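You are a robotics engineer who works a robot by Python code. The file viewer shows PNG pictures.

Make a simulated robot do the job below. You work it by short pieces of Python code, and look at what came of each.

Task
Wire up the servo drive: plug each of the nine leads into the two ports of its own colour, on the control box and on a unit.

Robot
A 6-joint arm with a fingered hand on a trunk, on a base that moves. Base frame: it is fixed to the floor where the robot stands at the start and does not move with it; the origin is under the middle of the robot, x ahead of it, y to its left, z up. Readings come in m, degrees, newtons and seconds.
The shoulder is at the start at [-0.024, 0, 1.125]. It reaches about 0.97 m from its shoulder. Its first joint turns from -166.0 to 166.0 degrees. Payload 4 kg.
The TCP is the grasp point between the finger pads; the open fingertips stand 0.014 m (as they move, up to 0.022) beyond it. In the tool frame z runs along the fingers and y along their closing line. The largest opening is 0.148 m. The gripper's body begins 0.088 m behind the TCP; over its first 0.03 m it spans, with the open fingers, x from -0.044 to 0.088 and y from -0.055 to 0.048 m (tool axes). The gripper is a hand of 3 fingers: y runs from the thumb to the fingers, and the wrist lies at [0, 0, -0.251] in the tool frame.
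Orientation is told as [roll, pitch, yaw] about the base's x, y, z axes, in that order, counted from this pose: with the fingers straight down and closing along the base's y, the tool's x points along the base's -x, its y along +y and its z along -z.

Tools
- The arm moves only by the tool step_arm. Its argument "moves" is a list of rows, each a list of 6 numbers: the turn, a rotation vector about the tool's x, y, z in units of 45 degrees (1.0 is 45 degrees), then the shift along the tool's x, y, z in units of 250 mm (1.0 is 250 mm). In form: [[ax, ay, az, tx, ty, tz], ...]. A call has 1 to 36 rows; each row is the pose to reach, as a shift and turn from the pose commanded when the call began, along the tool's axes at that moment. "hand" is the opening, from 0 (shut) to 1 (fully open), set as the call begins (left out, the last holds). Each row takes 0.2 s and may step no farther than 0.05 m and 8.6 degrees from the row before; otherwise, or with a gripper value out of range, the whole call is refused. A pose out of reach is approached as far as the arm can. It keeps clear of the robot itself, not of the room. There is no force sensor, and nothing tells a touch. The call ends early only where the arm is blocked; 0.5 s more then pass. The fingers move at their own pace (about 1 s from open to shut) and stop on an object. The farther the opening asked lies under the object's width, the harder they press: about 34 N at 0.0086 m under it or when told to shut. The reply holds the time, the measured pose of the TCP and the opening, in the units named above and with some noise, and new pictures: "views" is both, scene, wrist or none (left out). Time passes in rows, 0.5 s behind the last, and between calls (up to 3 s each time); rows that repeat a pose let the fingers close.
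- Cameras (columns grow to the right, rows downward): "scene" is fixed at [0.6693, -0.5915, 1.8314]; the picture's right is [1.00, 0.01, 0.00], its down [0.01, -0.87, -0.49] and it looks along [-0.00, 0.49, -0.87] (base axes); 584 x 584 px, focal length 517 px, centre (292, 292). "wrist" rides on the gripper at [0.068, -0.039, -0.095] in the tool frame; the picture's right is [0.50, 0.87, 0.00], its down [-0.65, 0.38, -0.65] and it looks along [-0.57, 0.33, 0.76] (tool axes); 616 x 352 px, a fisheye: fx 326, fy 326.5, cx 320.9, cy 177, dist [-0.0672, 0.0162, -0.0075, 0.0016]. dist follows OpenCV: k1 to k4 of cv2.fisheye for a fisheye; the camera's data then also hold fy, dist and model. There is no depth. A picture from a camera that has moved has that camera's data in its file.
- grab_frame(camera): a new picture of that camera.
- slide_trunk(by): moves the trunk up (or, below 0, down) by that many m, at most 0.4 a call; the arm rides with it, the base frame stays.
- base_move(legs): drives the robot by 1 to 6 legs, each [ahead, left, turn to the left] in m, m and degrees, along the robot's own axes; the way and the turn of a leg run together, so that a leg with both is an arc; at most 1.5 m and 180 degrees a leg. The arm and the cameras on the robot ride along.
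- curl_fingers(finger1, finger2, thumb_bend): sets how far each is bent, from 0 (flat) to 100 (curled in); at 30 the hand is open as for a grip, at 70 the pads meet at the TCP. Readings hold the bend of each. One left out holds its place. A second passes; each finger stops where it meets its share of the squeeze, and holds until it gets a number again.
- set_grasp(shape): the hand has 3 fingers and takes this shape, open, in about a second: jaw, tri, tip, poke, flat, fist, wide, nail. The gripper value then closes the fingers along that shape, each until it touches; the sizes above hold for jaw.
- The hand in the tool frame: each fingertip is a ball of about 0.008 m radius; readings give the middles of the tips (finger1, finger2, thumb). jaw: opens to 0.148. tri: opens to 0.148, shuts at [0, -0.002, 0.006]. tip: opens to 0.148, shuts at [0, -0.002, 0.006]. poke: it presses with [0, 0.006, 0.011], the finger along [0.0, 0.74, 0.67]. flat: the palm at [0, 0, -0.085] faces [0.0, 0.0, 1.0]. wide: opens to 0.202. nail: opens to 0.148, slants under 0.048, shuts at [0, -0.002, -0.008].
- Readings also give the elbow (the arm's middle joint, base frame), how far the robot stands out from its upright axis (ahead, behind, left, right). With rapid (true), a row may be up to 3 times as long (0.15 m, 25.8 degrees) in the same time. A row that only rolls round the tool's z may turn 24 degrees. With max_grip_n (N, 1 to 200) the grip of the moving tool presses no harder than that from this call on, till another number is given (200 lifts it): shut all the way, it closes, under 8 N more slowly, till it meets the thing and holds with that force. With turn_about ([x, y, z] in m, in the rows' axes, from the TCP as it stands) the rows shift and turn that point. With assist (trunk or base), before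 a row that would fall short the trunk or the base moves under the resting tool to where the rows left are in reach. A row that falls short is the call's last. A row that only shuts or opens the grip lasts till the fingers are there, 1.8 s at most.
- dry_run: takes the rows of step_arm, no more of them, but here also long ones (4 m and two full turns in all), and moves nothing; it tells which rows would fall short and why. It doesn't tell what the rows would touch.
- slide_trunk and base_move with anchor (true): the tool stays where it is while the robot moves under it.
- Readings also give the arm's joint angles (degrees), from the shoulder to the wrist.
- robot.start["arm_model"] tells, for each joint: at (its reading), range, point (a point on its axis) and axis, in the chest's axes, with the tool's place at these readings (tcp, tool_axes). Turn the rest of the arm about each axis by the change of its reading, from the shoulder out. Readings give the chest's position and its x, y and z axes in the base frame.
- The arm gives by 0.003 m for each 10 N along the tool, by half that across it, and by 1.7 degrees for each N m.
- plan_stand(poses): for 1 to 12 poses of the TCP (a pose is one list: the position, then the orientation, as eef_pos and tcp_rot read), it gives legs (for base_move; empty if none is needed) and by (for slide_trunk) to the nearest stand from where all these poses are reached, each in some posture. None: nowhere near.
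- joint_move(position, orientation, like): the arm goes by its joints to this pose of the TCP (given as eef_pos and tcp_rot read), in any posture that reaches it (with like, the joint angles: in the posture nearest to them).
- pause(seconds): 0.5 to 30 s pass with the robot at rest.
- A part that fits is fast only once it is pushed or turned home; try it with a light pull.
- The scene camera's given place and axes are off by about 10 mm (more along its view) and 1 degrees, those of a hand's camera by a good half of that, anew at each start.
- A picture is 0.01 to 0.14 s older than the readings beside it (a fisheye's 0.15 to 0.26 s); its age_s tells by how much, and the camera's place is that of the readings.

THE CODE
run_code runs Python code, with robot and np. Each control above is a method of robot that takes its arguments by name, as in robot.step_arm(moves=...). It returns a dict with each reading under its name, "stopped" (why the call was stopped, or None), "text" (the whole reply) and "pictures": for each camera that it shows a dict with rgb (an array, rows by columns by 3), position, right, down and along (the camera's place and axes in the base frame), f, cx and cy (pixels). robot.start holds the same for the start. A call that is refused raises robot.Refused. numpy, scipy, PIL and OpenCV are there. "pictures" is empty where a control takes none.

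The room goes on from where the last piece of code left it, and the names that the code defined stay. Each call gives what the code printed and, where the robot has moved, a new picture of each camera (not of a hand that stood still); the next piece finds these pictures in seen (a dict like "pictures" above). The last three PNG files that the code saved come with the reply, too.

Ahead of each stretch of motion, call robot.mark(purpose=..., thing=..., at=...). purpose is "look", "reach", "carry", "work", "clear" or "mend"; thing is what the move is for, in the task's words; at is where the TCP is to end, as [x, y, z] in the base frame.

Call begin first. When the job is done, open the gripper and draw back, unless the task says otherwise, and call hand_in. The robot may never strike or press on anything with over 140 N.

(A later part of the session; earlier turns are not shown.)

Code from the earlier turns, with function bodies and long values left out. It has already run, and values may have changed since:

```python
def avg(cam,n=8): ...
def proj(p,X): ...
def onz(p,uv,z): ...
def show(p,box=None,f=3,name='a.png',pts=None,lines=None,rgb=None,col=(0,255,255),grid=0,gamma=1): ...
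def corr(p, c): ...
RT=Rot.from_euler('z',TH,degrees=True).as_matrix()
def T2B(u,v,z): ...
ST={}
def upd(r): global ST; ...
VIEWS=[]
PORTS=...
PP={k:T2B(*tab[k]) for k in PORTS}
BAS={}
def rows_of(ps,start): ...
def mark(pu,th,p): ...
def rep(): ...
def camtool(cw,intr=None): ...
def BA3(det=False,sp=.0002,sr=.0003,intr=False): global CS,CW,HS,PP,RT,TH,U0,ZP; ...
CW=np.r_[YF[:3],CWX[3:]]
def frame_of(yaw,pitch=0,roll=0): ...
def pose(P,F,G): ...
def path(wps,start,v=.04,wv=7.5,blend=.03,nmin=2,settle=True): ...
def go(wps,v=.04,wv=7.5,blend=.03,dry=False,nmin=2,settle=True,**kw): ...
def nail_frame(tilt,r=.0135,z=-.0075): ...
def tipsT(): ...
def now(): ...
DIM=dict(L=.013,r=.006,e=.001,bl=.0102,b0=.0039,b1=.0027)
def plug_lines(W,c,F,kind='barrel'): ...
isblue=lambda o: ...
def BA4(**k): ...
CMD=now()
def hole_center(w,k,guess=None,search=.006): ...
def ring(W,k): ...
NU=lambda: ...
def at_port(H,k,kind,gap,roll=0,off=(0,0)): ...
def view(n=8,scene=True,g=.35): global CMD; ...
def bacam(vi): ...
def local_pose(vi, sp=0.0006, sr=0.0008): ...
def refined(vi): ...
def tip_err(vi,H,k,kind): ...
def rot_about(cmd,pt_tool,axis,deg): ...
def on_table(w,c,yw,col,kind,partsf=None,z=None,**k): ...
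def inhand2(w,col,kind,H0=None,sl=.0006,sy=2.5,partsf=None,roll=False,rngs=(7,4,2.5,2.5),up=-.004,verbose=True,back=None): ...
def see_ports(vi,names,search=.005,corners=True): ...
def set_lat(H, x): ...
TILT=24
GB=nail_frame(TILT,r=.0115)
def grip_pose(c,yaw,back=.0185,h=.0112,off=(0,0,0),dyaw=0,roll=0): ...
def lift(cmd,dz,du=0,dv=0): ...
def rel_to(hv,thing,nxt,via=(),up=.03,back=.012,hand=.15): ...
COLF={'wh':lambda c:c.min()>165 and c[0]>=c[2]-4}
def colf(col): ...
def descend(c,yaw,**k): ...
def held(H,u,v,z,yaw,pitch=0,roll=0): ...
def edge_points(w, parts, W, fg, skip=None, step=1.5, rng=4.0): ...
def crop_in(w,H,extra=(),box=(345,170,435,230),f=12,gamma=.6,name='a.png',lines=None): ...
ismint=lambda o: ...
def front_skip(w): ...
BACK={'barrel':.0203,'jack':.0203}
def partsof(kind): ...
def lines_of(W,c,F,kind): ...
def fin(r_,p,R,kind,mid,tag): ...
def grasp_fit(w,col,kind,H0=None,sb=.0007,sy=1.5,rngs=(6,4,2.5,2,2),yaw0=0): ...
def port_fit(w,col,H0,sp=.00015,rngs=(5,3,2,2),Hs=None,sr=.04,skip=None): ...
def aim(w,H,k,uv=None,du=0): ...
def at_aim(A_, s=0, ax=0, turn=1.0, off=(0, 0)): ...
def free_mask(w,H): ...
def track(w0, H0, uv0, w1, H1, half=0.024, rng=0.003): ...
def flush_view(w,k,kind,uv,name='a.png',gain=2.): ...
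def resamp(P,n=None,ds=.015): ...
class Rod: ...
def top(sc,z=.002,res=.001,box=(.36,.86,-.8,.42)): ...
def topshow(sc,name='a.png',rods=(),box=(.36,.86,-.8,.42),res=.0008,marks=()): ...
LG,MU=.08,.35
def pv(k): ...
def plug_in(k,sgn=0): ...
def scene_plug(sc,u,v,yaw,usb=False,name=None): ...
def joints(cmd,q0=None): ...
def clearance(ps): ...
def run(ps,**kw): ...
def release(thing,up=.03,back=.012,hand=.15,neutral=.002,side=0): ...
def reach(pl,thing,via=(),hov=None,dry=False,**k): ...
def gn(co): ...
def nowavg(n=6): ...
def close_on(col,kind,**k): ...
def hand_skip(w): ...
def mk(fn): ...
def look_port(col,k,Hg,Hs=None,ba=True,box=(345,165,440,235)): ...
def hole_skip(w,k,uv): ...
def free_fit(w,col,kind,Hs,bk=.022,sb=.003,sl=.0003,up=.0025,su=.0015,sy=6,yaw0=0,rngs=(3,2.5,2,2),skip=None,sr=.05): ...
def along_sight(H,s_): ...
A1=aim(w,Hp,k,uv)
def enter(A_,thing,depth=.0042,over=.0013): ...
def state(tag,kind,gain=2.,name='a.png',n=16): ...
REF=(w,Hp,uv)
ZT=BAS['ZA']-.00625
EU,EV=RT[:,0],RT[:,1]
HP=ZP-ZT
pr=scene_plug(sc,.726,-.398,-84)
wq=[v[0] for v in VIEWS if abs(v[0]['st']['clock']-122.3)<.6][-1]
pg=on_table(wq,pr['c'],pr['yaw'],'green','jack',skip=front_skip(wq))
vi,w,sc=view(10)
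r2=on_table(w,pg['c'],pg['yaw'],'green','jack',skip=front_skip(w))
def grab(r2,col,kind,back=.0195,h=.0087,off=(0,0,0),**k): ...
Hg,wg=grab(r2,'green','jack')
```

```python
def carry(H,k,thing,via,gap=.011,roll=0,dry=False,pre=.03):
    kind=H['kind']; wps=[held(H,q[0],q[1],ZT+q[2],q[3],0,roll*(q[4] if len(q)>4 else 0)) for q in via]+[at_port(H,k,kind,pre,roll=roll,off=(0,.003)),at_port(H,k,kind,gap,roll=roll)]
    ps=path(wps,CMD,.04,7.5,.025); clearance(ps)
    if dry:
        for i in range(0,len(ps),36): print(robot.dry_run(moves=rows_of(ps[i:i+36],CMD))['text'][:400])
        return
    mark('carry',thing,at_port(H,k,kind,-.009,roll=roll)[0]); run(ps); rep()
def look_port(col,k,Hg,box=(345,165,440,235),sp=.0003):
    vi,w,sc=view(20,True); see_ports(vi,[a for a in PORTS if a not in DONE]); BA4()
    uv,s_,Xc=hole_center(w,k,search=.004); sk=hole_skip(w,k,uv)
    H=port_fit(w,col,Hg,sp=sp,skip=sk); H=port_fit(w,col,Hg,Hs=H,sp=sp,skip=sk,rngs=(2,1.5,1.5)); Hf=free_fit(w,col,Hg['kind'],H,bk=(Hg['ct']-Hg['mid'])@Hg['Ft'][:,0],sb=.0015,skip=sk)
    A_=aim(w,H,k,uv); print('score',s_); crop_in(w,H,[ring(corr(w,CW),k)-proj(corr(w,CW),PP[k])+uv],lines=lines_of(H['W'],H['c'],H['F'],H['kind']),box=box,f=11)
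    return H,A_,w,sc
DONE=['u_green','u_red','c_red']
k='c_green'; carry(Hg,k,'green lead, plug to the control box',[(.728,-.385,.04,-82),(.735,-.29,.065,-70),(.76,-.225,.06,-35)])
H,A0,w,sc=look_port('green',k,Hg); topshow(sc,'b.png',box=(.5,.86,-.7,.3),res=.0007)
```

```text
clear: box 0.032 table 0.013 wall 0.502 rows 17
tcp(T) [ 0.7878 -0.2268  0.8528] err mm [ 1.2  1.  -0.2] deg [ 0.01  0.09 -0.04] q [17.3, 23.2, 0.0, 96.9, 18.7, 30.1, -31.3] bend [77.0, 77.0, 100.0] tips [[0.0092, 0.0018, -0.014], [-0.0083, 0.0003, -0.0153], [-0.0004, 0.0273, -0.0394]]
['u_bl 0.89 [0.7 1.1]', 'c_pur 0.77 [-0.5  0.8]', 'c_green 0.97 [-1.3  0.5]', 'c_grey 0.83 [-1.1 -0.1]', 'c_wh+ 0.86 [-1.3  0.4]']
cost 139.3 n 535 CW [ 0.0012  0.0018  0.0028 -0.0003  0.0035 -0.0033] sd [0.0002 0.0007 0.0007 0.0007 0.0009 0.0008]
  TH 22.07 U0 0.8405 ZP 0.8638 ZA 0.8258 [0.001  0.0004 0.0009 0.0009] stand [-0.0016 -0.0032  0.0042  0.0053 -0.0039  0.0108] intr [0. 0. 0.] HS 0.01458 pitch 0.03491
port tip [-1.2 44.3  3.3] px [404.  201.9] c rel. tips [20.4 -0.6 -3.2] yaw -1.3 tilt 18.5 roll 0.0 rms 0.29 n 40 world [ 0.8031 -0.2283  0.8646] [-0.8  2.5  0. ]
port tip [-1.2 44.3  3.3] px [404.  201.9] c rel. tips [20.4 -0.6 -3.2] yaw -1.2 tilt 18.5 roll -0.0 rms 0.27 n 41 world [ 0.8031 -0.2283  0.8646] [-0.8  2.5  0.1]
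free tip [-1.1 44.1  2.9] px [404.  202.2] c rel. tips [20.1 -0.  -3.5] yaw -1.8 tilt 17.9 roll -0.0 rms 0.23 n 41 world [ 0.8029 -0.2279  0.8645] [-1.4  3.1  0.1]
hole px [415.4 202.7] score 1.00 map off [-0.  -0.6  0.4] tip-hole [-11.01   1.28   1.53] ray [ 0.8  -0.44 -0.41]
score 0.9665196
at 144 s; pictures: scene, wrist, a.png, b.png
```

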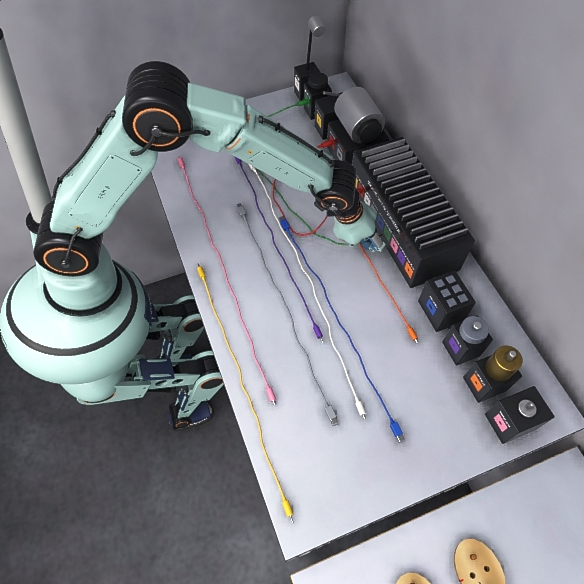

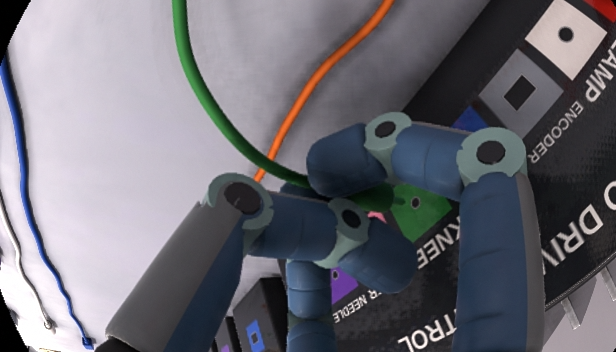

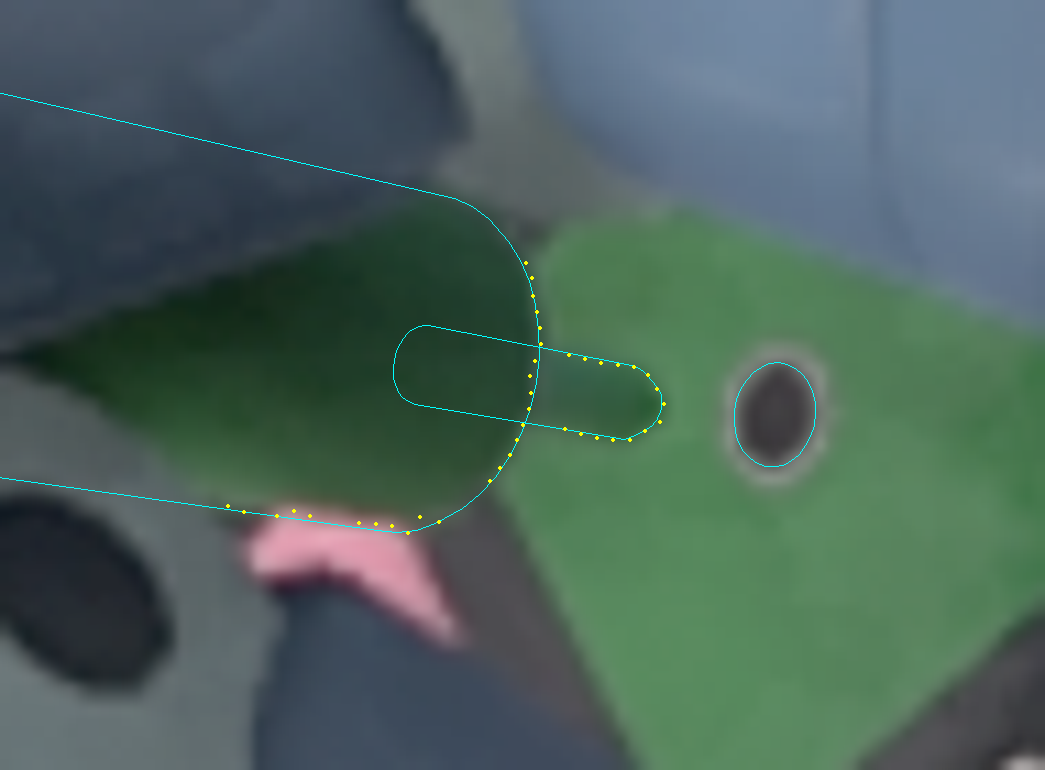

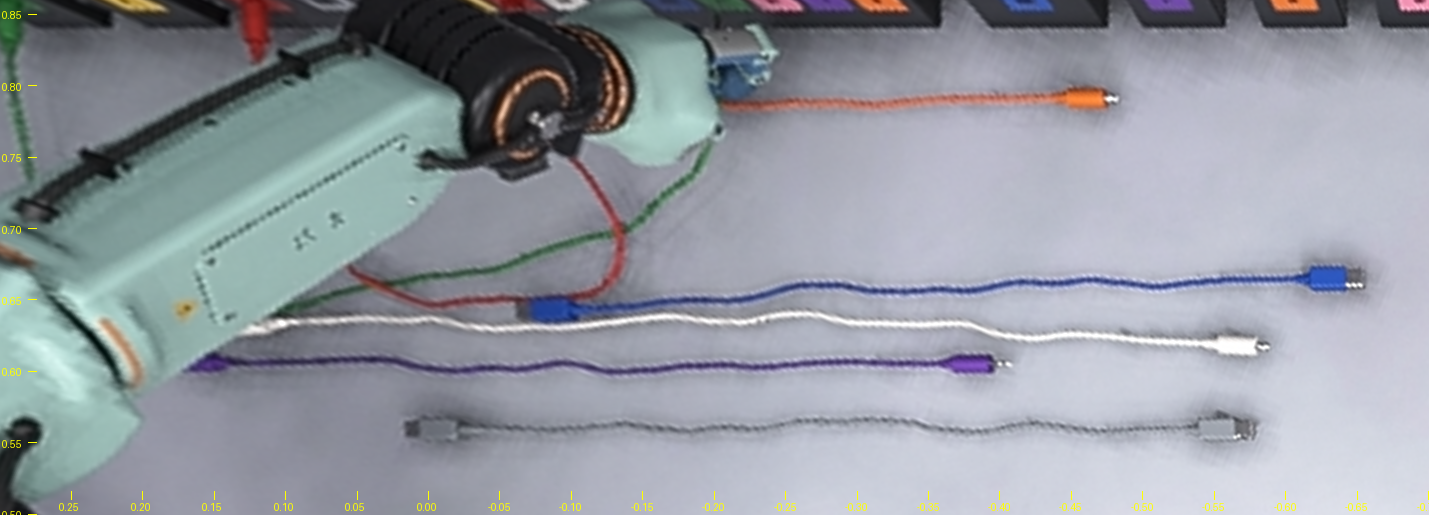

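```python
ZT=.8200; ZA_FIX=.8262
def BA4(**k):
    global EU,EV,HP
    BA3(sp=.0005,sr=.0008,**k); BAS['ZA']=ZA_FIX; EU,EV=RT[:,0],RT[:,1]; HP=ZP-ZT
BAS['ZA']=ZA_FIX
def line_up(A0,wp,col,s=-.004):
    global REF
    Hp=A0['H']; go([at_aim(A0,s)],v=.005,nmin=4)
    vi,w,sc=view(16,False,None); rep(); uv=track(wp,Hp,A0['uv'],w,Hp)
    H2=port_fit(w,col,Hp,rngs=(2,1.5,1.5),skip=hole_skip(w,A0['k'],uv)); A_=aim(w,Hp,A0['k'],uv); print('tip px before',proj(camtool(CW),Hp['tip']).round(1))
    W=corr(w,CW); crop_in(w,H2,[ring(W,k)-proj(W,PP[k])+uv],lines=lines_of(H2['W'],H2['c'],H2['F'],H2['kind']),box=(345,165,440,235),f=11); REF=(w,Hp,uv); return A_,H2
A1,H2=line_up(A0,w,'green')
```

```text
tcp(T) [ 0.7937 -0.2269  0.8549] err mm [-0.5  1.1  0. ] deg [ 0.02  0.06 -0.03] q [16.9, 24.8, 0.0, 92.7, 15.5, 34.8, -28.6] bend [77.0, 77.0, 100.0] tips [[0.008, 0.0004, -0.0135], [-0.0083, 0.0003, -0.0153], [-0.0002, 0.0279, -0.0378]]
track 0.95 [0.99 0.48] [405.55 203.3 ]
port tip [-1.5 44.2  3.6] px [403.3 201.8] c rel. tips [21.  -0.1 -2.6] yaw -1.5 tilt 19.2 roll -0.0 rms 0.41 n 36 world [ 0.8105 -0.2274  0.8658] [-0.3 -0.7  0.1]
hole px [405.5 203.3] score 1.00 map off [-0.   0.4  0.9] tip-hole [-3.69  1.8   1.18] ray [ 0.77 -0.45 -0.46]
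tip px before [[404.  201.9]]
at 146 s; pictures: scene, wrist, a.png
```

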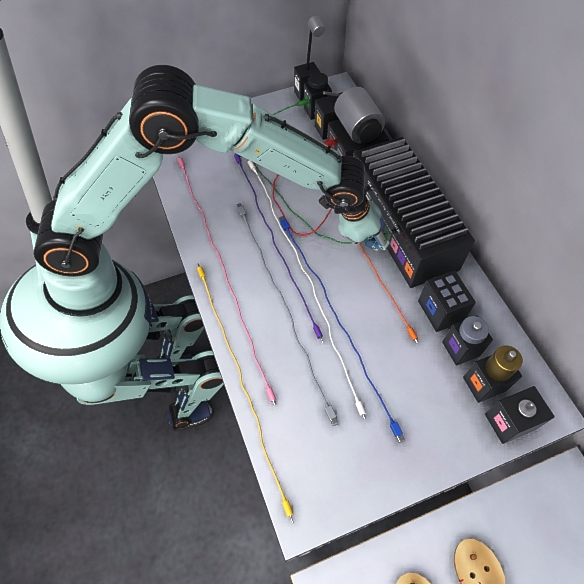

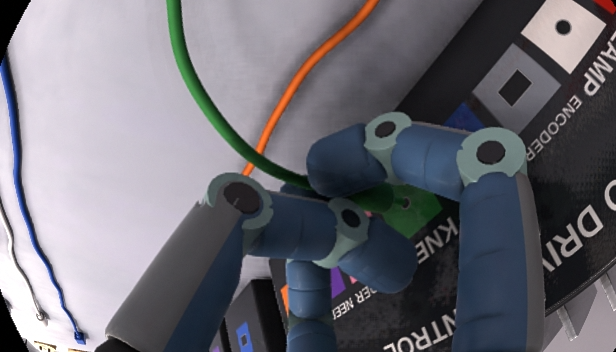

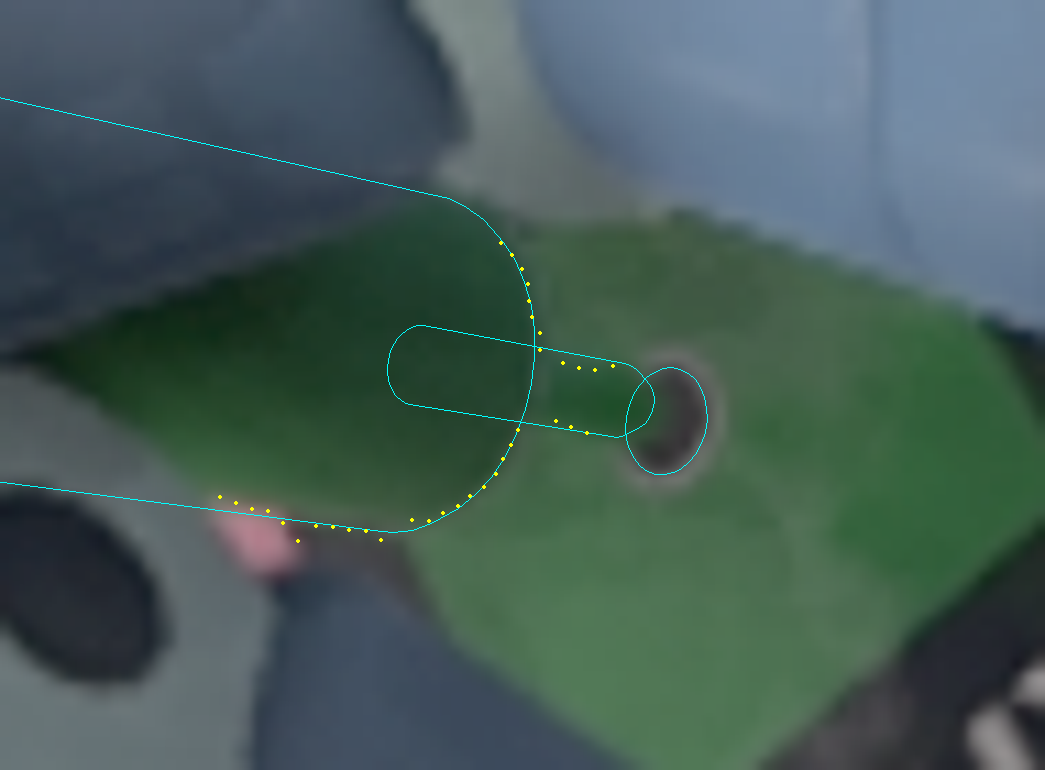

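```python
enter(A1,'green lead, press the plug into the control box',depth=.005)
w,sc,uv=state('entered','jack')
```

```text
tcp(T) [ 0.8018 -0.231   0.8533] err mm [-1.3 -1.1 -0.2] deg [ 0.05  0.08 -0.06] q [17.0, 26.0, 0.0, 90.7, 15.3, 35.6, -28.3] bend [77.0, 77.0, 100.0] tips [[0.0085, 0.0014, -0.0153], [-0.0083, 0.0003, -0.0153], [0.0009, 0.0284, -0.039]]
track 0.92 [-0.97 -0.84] [399.07 198.04]
entered DIP shift [-0.4 -0.4]
flush centre rel. tips [29.7  1.1 -4.2]
at 147 s; pictures: scene, wrist, a.png
```

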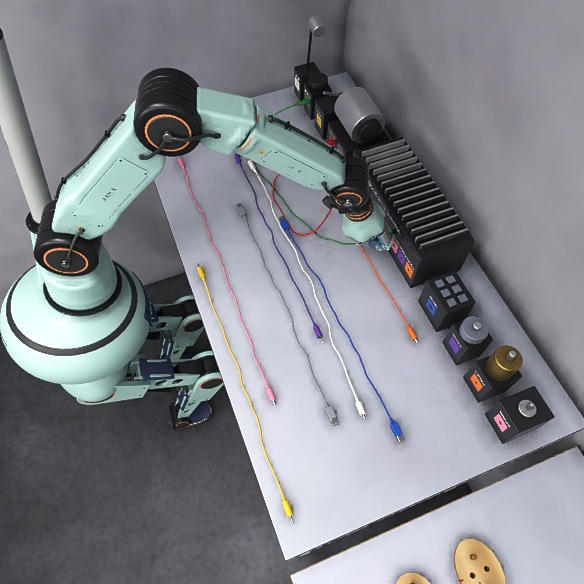

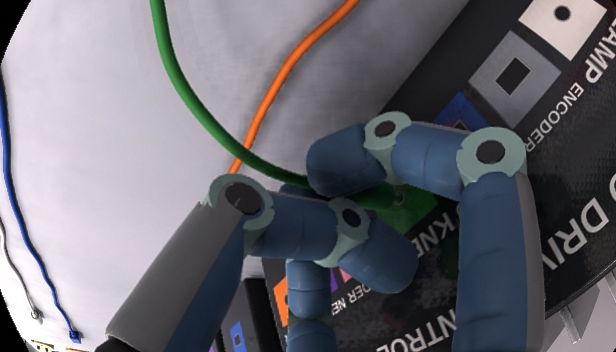

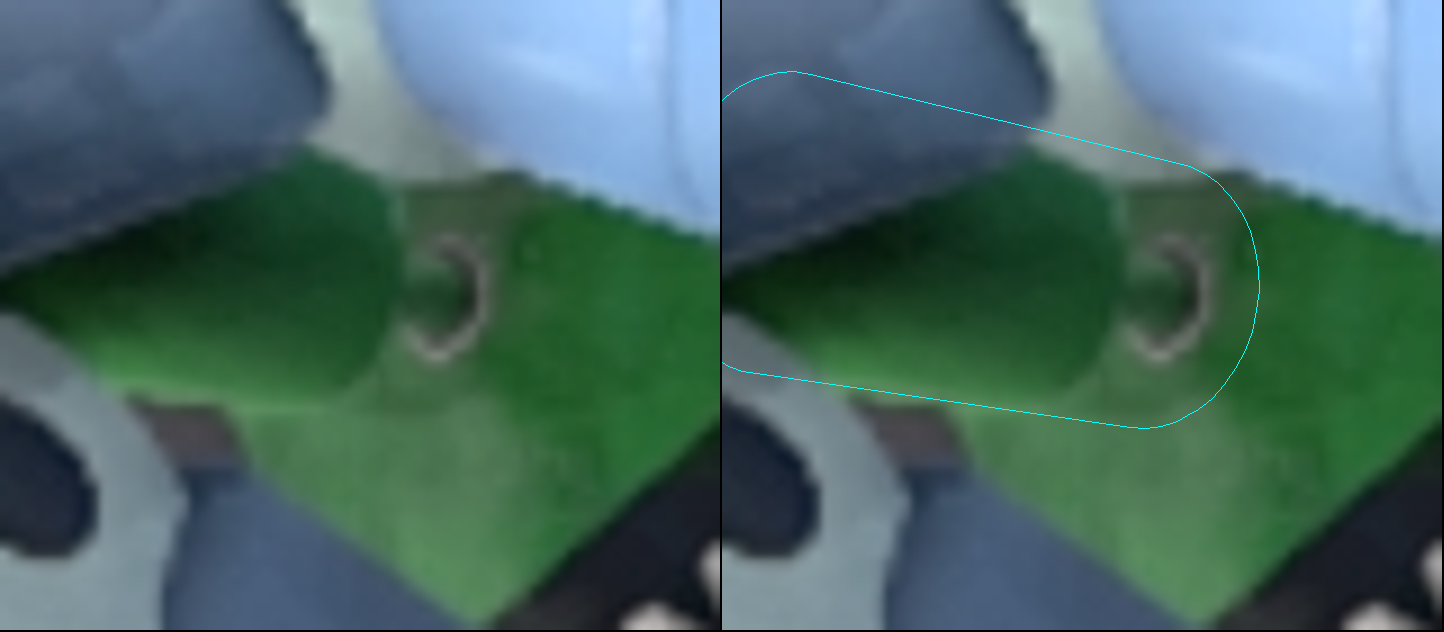

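```python
go([at_aim(A1,0,.0134+.0085,off=(.0009,-.0008))],v=.003,nmin=5)
w,sc,uv=state('pressed','jack')
```

```text
tcp(T) [ 0.8153 -0.2291  0.853 ] err mm [-4.5 -0.2  0.1] deg [ 0.05  0.09 -0.02] q [16.5, 28.0, 0.0, 87.2, 14.3, 37.0, -26.9] bend [78.0, 78.0, 100.0] tips [[0.0092, -0.0014, -0.0163], [-0.008, -0.0028, -0.0173], [0.0009, 0.0284, -0.039]]
track 0.87 [ 0.12 -0.78] [376.13 195.94]
pressed DIP shift [-7.3 -3.6]
flush centre rel. tips [19.5 -0.2 -4.3]
at 149 s; pictures: scene, wrist, a.png
```

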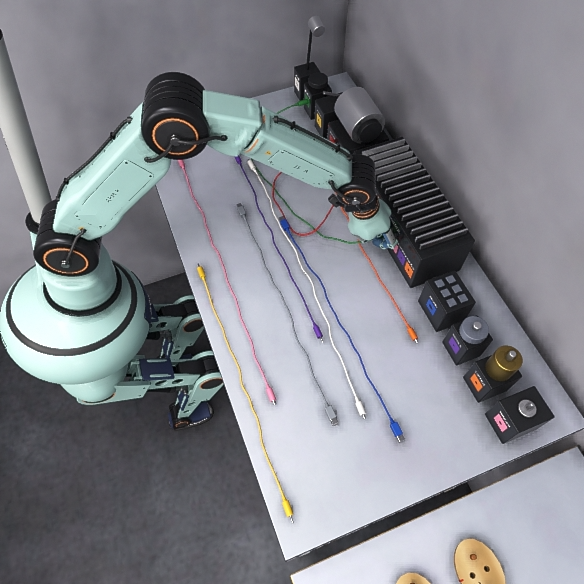

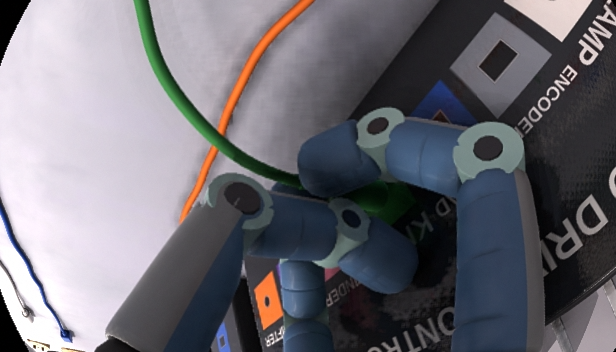

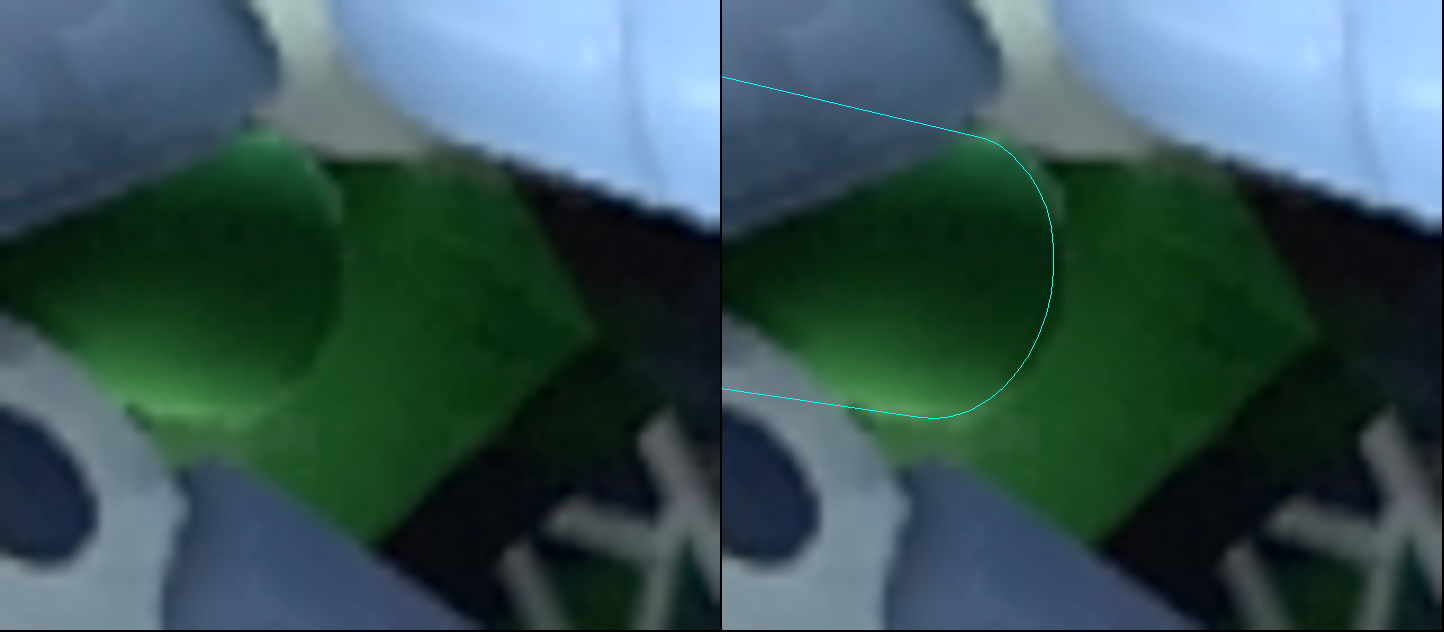

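```python
def pull(A_,thing,ax,off=(0,0)):
    g=at_aim(A_,0,ax,off=off); mark('work',thing,g[0]); go([g],v=.006,nmin=4)
pull(A1,'green lead, light pull on the control box plug',.0134-.002,(.0009,-.0006))
w,sc,uv=state('pulled','jack'); DONE.append(k)
sc=avg('scene',12); pr=scene_plug(sc,.619,-.567,-95); topshow(sc,'b.png')
```

```text
tcp(T) [ 0.8103 -0.2298  0.8531] err mm [ 1.  -0.9  0. ] deg [ 0.03  0.07 -0.09] q [16.6, 27.1, 0.0, 88.8, 14.7, 36.3, -27.5] bend [76.0, 77.0, 100.0] tips [[0.0081, 0.0017, -0.0136], [-0.0082, 0.0013, -0.0149], [0.0, 0.0279, -0.0379]]
track 0.83 [-0.74 -1.09] [384.15 196.84]
pulled DIP shift [1.  0.8]
flush centre rel. tips [20.3  0.2 -3.5]
scene plug [ 0.6167 -0.5668] yaw -95.2 ncc 0.73
at 151 s; pictures: scene, wrist, a.png, b.png
```

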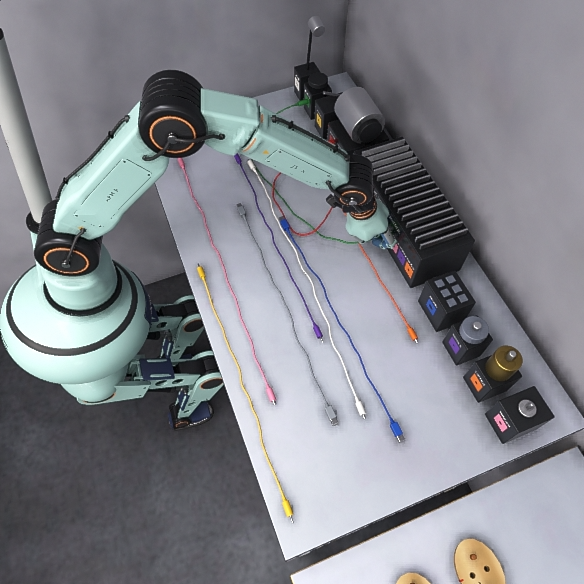

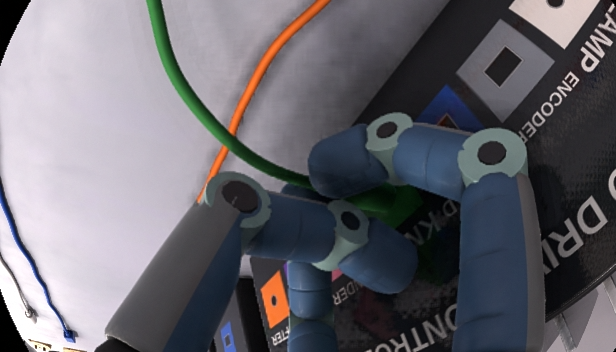

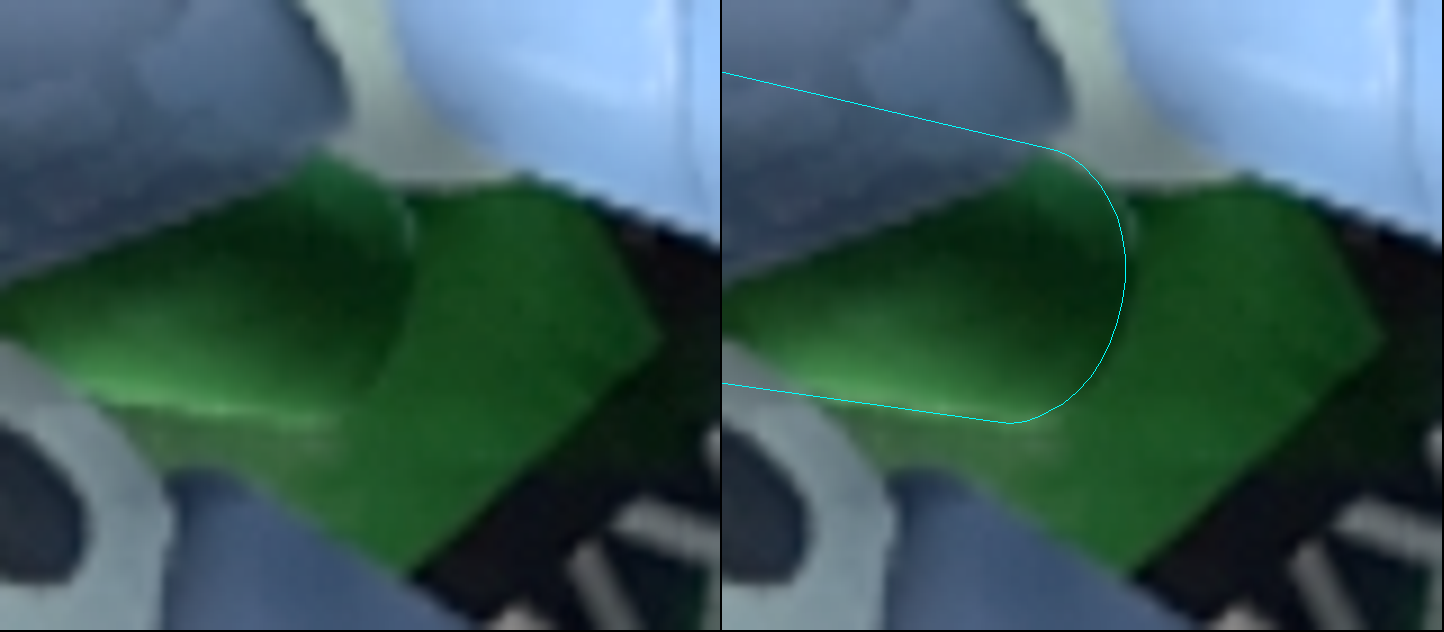

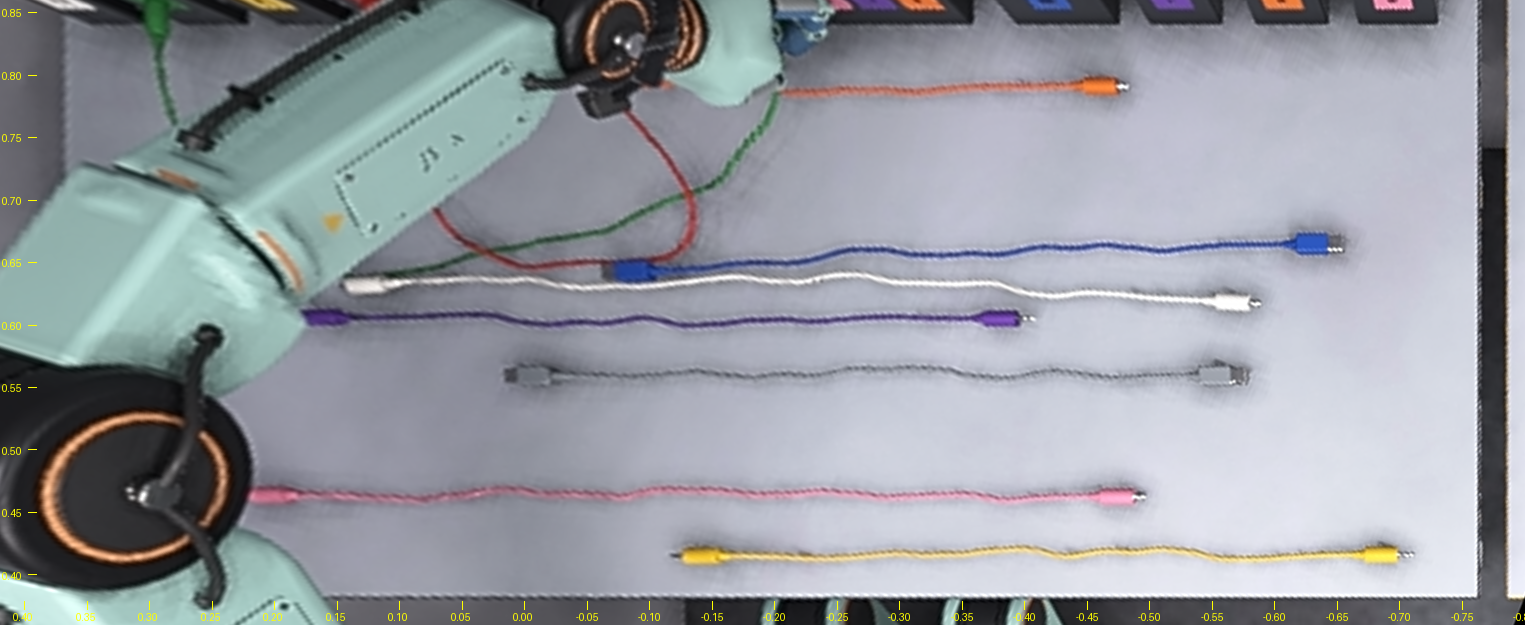

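```python
out=[]
for wp,c in[([(.617,-.555,.02,-95),(.622,-.42,.025,-92),(.66,-.30,.12,-65),(.74,-.16,.10,-30)],(255,255,0)),([(.617,-.555,.02,-95),(.625,-.36,.03,-90),(.70,-.24,.08,-55),(.76,-.14,.08,-25)],(0,255,255)),([(.617,-.555,.02,-95),(.625,-.30,.03,-90),(.70,-.20,.08,-55),(.76,-.13,.08,-25)],(255,0,255))]:
    r=Rod([(.631,.14,.006),(.637,.05,.002),(.633,-.08,.002),(.64,-.25,.002),(.625,-.42,.002),(.616,-.58,.006)],LG,MU)
    for q in wp: r.carry(1,[q]); print(r.x[0].round(3),end=' ')
    r.carry(1,plug_in('c_wh')); out.append((r.x.copy(),c)); print(r.x[0].round(3))
    a=r.x[1]; r.carry(0,[(a[0],a[1],.05,85),(.74,.31,.06,30)]+plug_in('u_white')); out.append((r.x,c))
topshow(sc,rods=out)
hv=grip_pose(pr['c'],pr['yaw']); print(joints(hv))
```

```text
[0.632 0.15  0.006] [0.634 0.207 0.006] [0.636 0.209 0.006] [0.634 0.211 0.006] [0.63  0.213 0.006]
[0.632 0.15  0.006] [0.635 0.208 0.006] [0.636 0.21  0.006] [0.634 0.212 0.006] [0.632 0.213 0.006]
[0.632 0.15  0.006] [0.636 0.208 0.006] [0.635 0.21  0.006] [0.633 0.211 0.006] [0.631 0.213 0.006]
(array([ 41.,  34.,  88., -20.,  37.,  70.]), np.float64(0.0))
at 151 s; pictures: a.png
```

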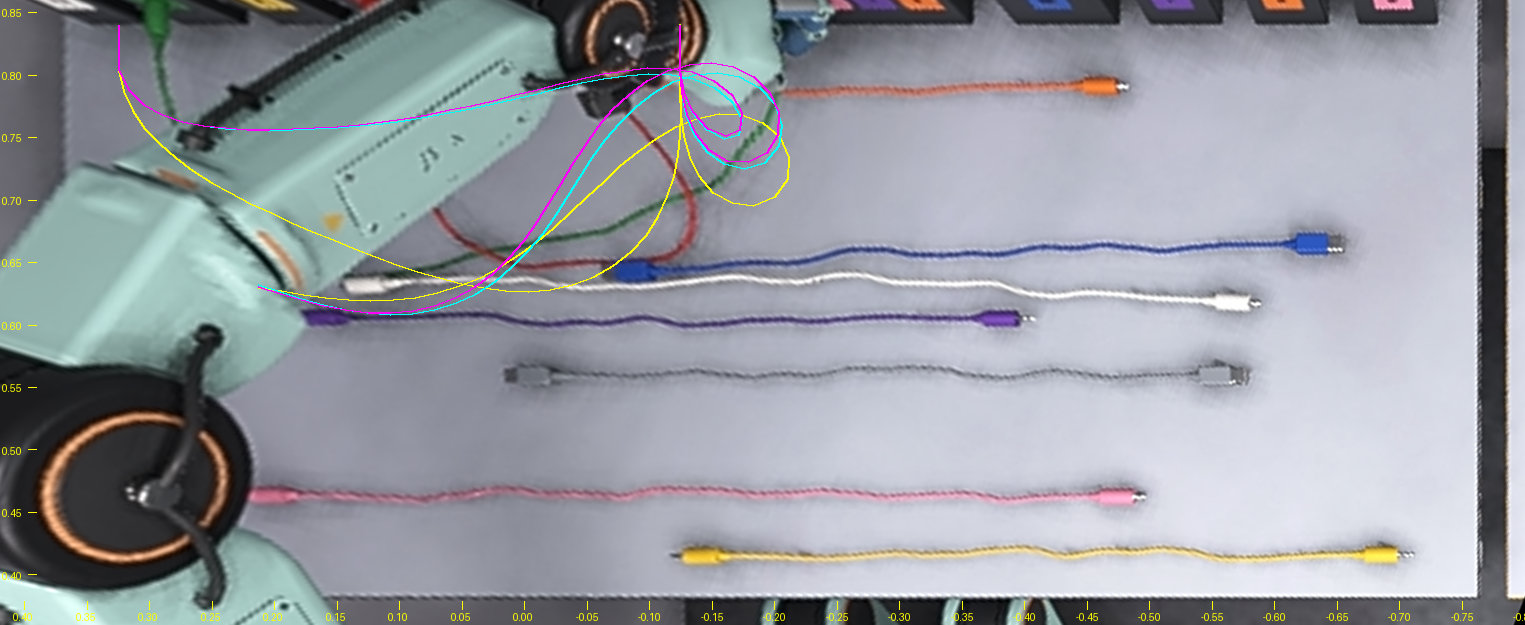

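```python
release('green lead, control box plug')
reach(pr,'white lead, right plug',via=[pose(T2B(.71,-.37,.91),frame_of(-40),GB)],back=.0195,h=.0089)
vi,w,sc=view(10); sc=avg('scene',10)
r2=on_table(w,pr['c'],pr['yaw'],COLF['wh'],'barrel',skip=front_skip(w)); r2['kind']='barrel'
crop_in(w,r2,box=(250,90,420,220),f=6,gamma=1.2); print(tipsT()); topshow(sc,'b.png')
```

```text
clear: box 0.024 table 0.023 wall 0.557 rows 17
tcp(T) [ 0.6271 -0.5417  0.8412] err mm [-1.  -0.7  0.5] deg [ 0.03 -0.05  0.21] q [40.6, 32.5, 0.0, 86.5, -19.1, 40.2, 69.3] bend [69.0, 69.0, 96.0] tips [[0.017, 0.0106, -0.0081], [-0.0178, 0.0097, -0.008], [-0.0001, 0.0241, -0.0346]]
 on table [ 0.6294 -0.5655  0.8262] -50.0 rms 0.67 n 27
[[0.6435, -0.5495, 0.0329], [0.6088, -0.5458, 0.0325]]
at 157 s; pictures: scene, wrist, a.png, b.png
```

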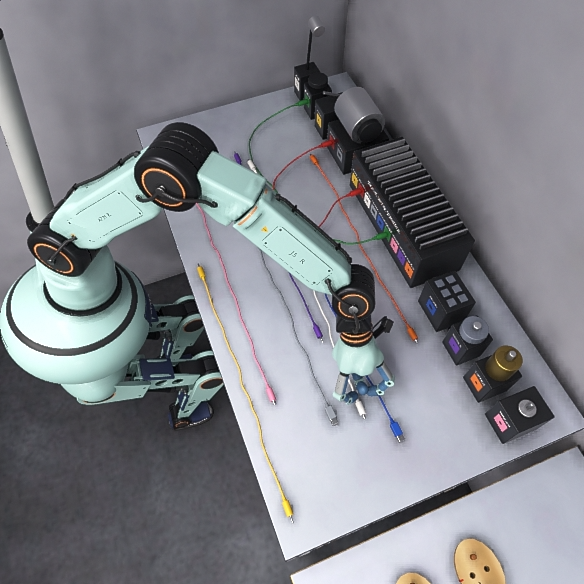

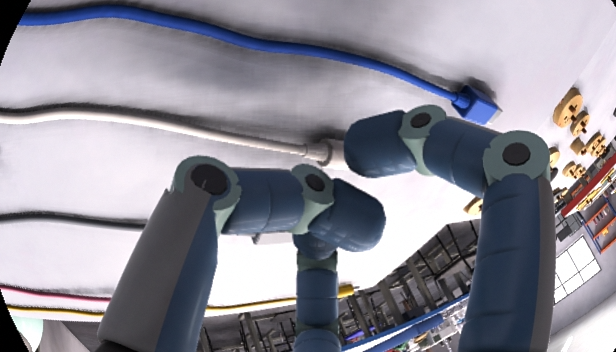

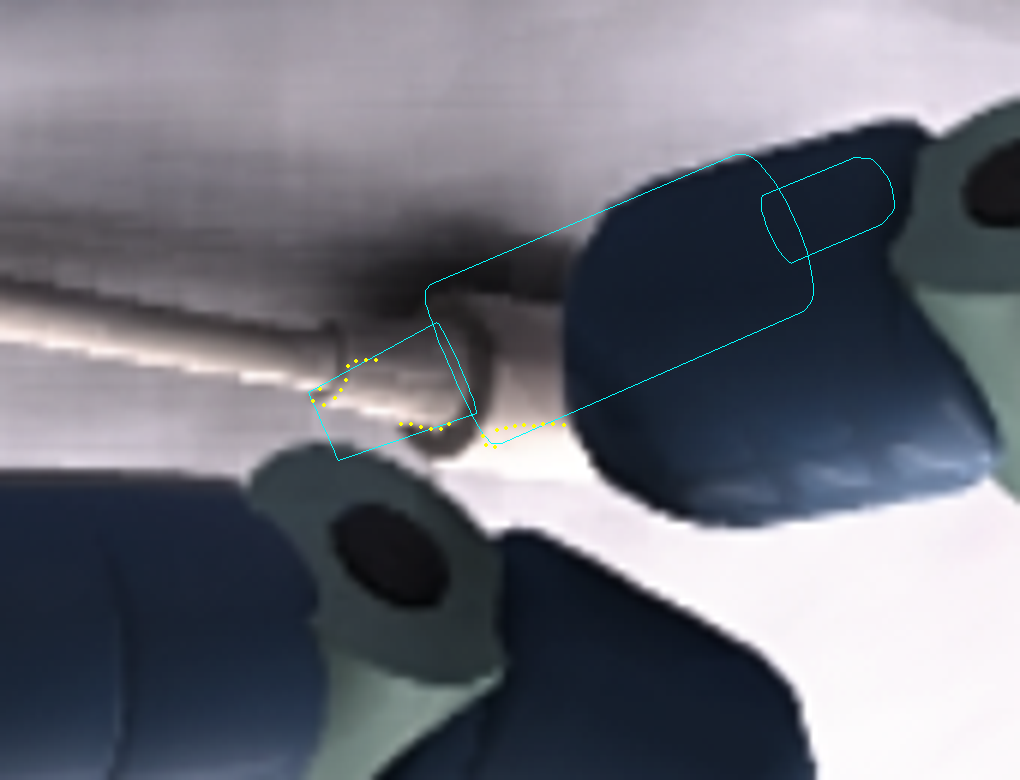

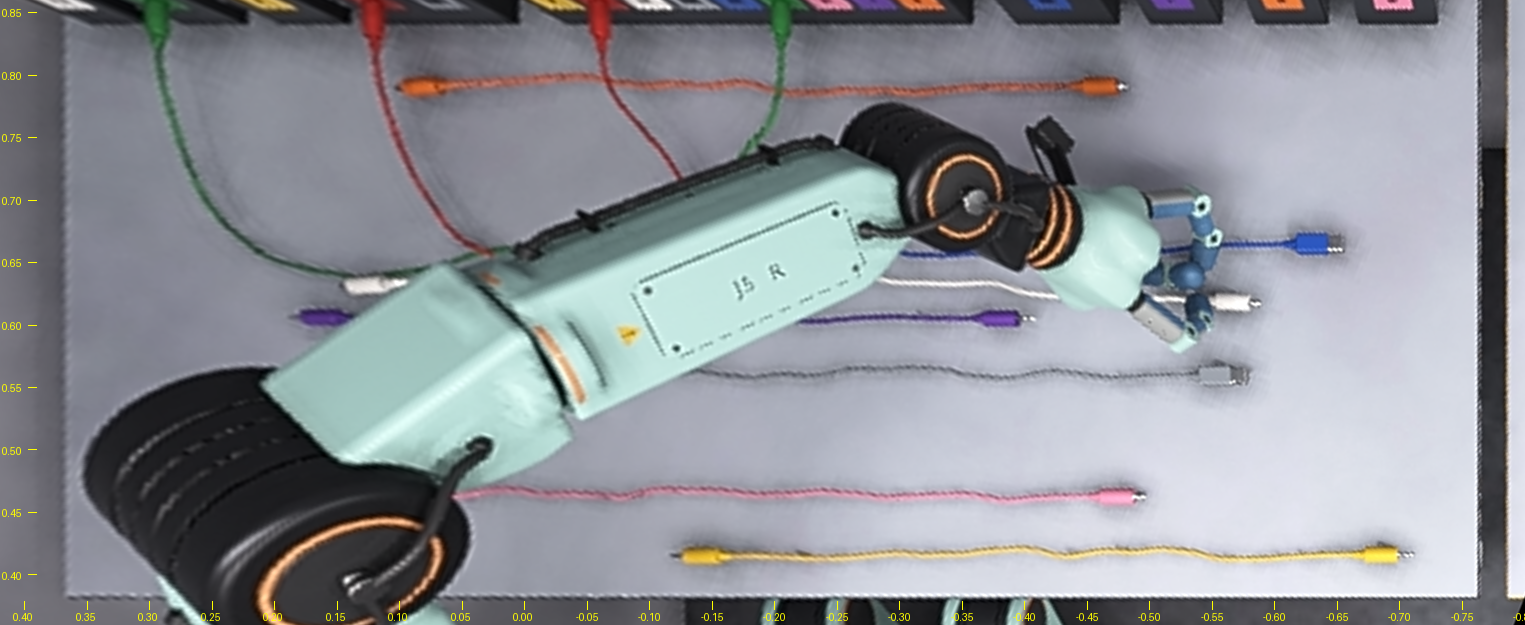

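```python
W=corr(w,CW)
def rims(W,c,F):
    t=np.linspace(0,2*np.pi,40); return [proj(W,c+F[:,0]*x+r_*(np.cos(t)[:,None]*F[:,1]+np.sin(t)[:,None]*F[:,2])) for x,r_ in[(-DIM['L'],DIM['r']-.0003),(-DIM['L']-DIM['bl'],DIM['b1'])]]
a=onz(W,np.array([[303.5,150.2],[323.6,152.6]]),BAS['ZA']); print((a@RT).round(4))
F=frame_of(-95); c=(a[0]+F[:,0]*.0234+a[1]+F[:,0]*.013)/2; print(c@RT)
anyc=lambda c:not(isblue(c) or ismint(c))
r2=dict(c=c,F=F,yaw=-95,E=[],W=W,kind='barrel')
crop_in(w,r2,box=(270,120,370,190),f=10,gamma=.9,lines=plug_lines(W,c,F,'barrel')+rims(W,c,F))
```

```text
[[ 0.6207 -0.5444  0.8262]
 [ 0.6202 -0.5547  0.8262]]
[ 0.61888292 -0.56769351  0.8262    ]
at 157 s; pictures: a.png
```

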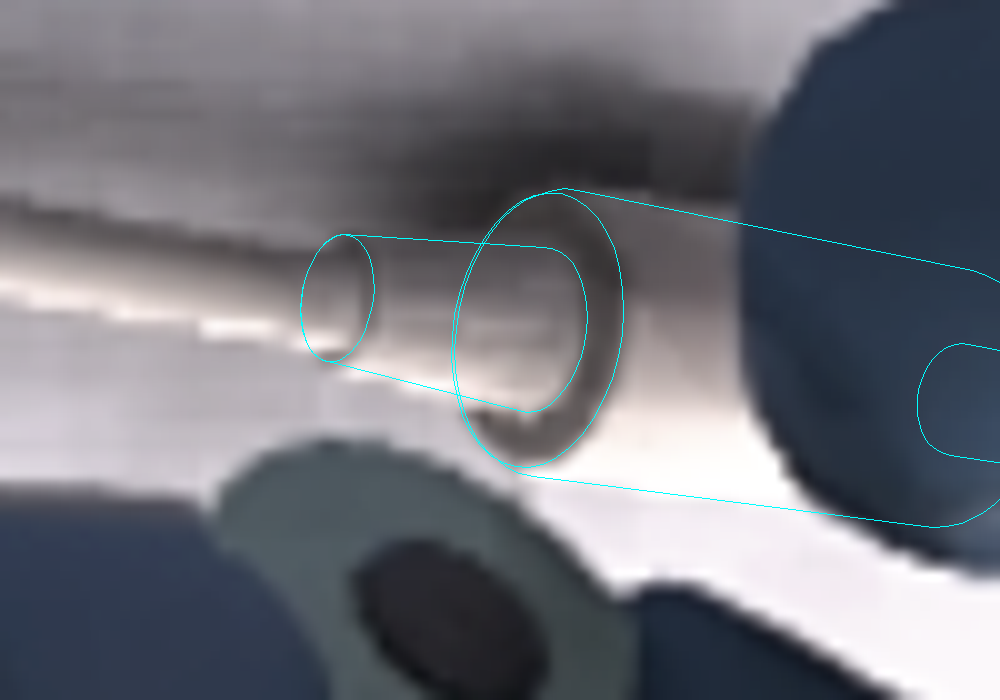

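```python
COLF['wh']=lambda c:(not(isblue(c) or ismint(c))) and c[0]>=c[2]-3 and c[0]>45
r2['c']=T2B(.6196,-.5677,BAS['ZA']); r2['yaw']=-92.5
try: Hg,wg=grab(r2,'wh','barrel')
except Exception as e: print('fit failed',e); wg=VIEWS[-1][0]
show(wg,(330,155,440,235),9,'b.png',gamma=2.)
```

```text
[[0.6382, -0.553, 0.0117], [0.6034, -0.5506, 0.0113]]
before [[-15.5, 17.9, 5.5], [-16.4, -16.9, 5.1]]
tcp(T) [ 0.6215 -0.5458  0.82  ] err mm [0.9 0.2 0.5] deg [ 0.12  0.11 -0.22] q [41.3, 33.8, 0.0, 88.4, -19.6, 36.1, 67.6] bend [77.0, 77.0, 100.0] tips [[0.008, 0.0008, -0.0146], [-0.0078, -0.0004, -0.0157], [0.0006, 0.0274, -0.0396]]
free tip [ 2.2 42.4  8.8] px [403.4 186.6] c rel. tips [26.2  0.2 -4.8] yaw 2.3 tilt 23.9 roll 0.0 rms 0.45 n 29 world [ 0.6219 -0.566   0.8291] [-90.4  -0.   -0.1]
at 159 s; pictures: scene, wrist, a.png, b.png
```

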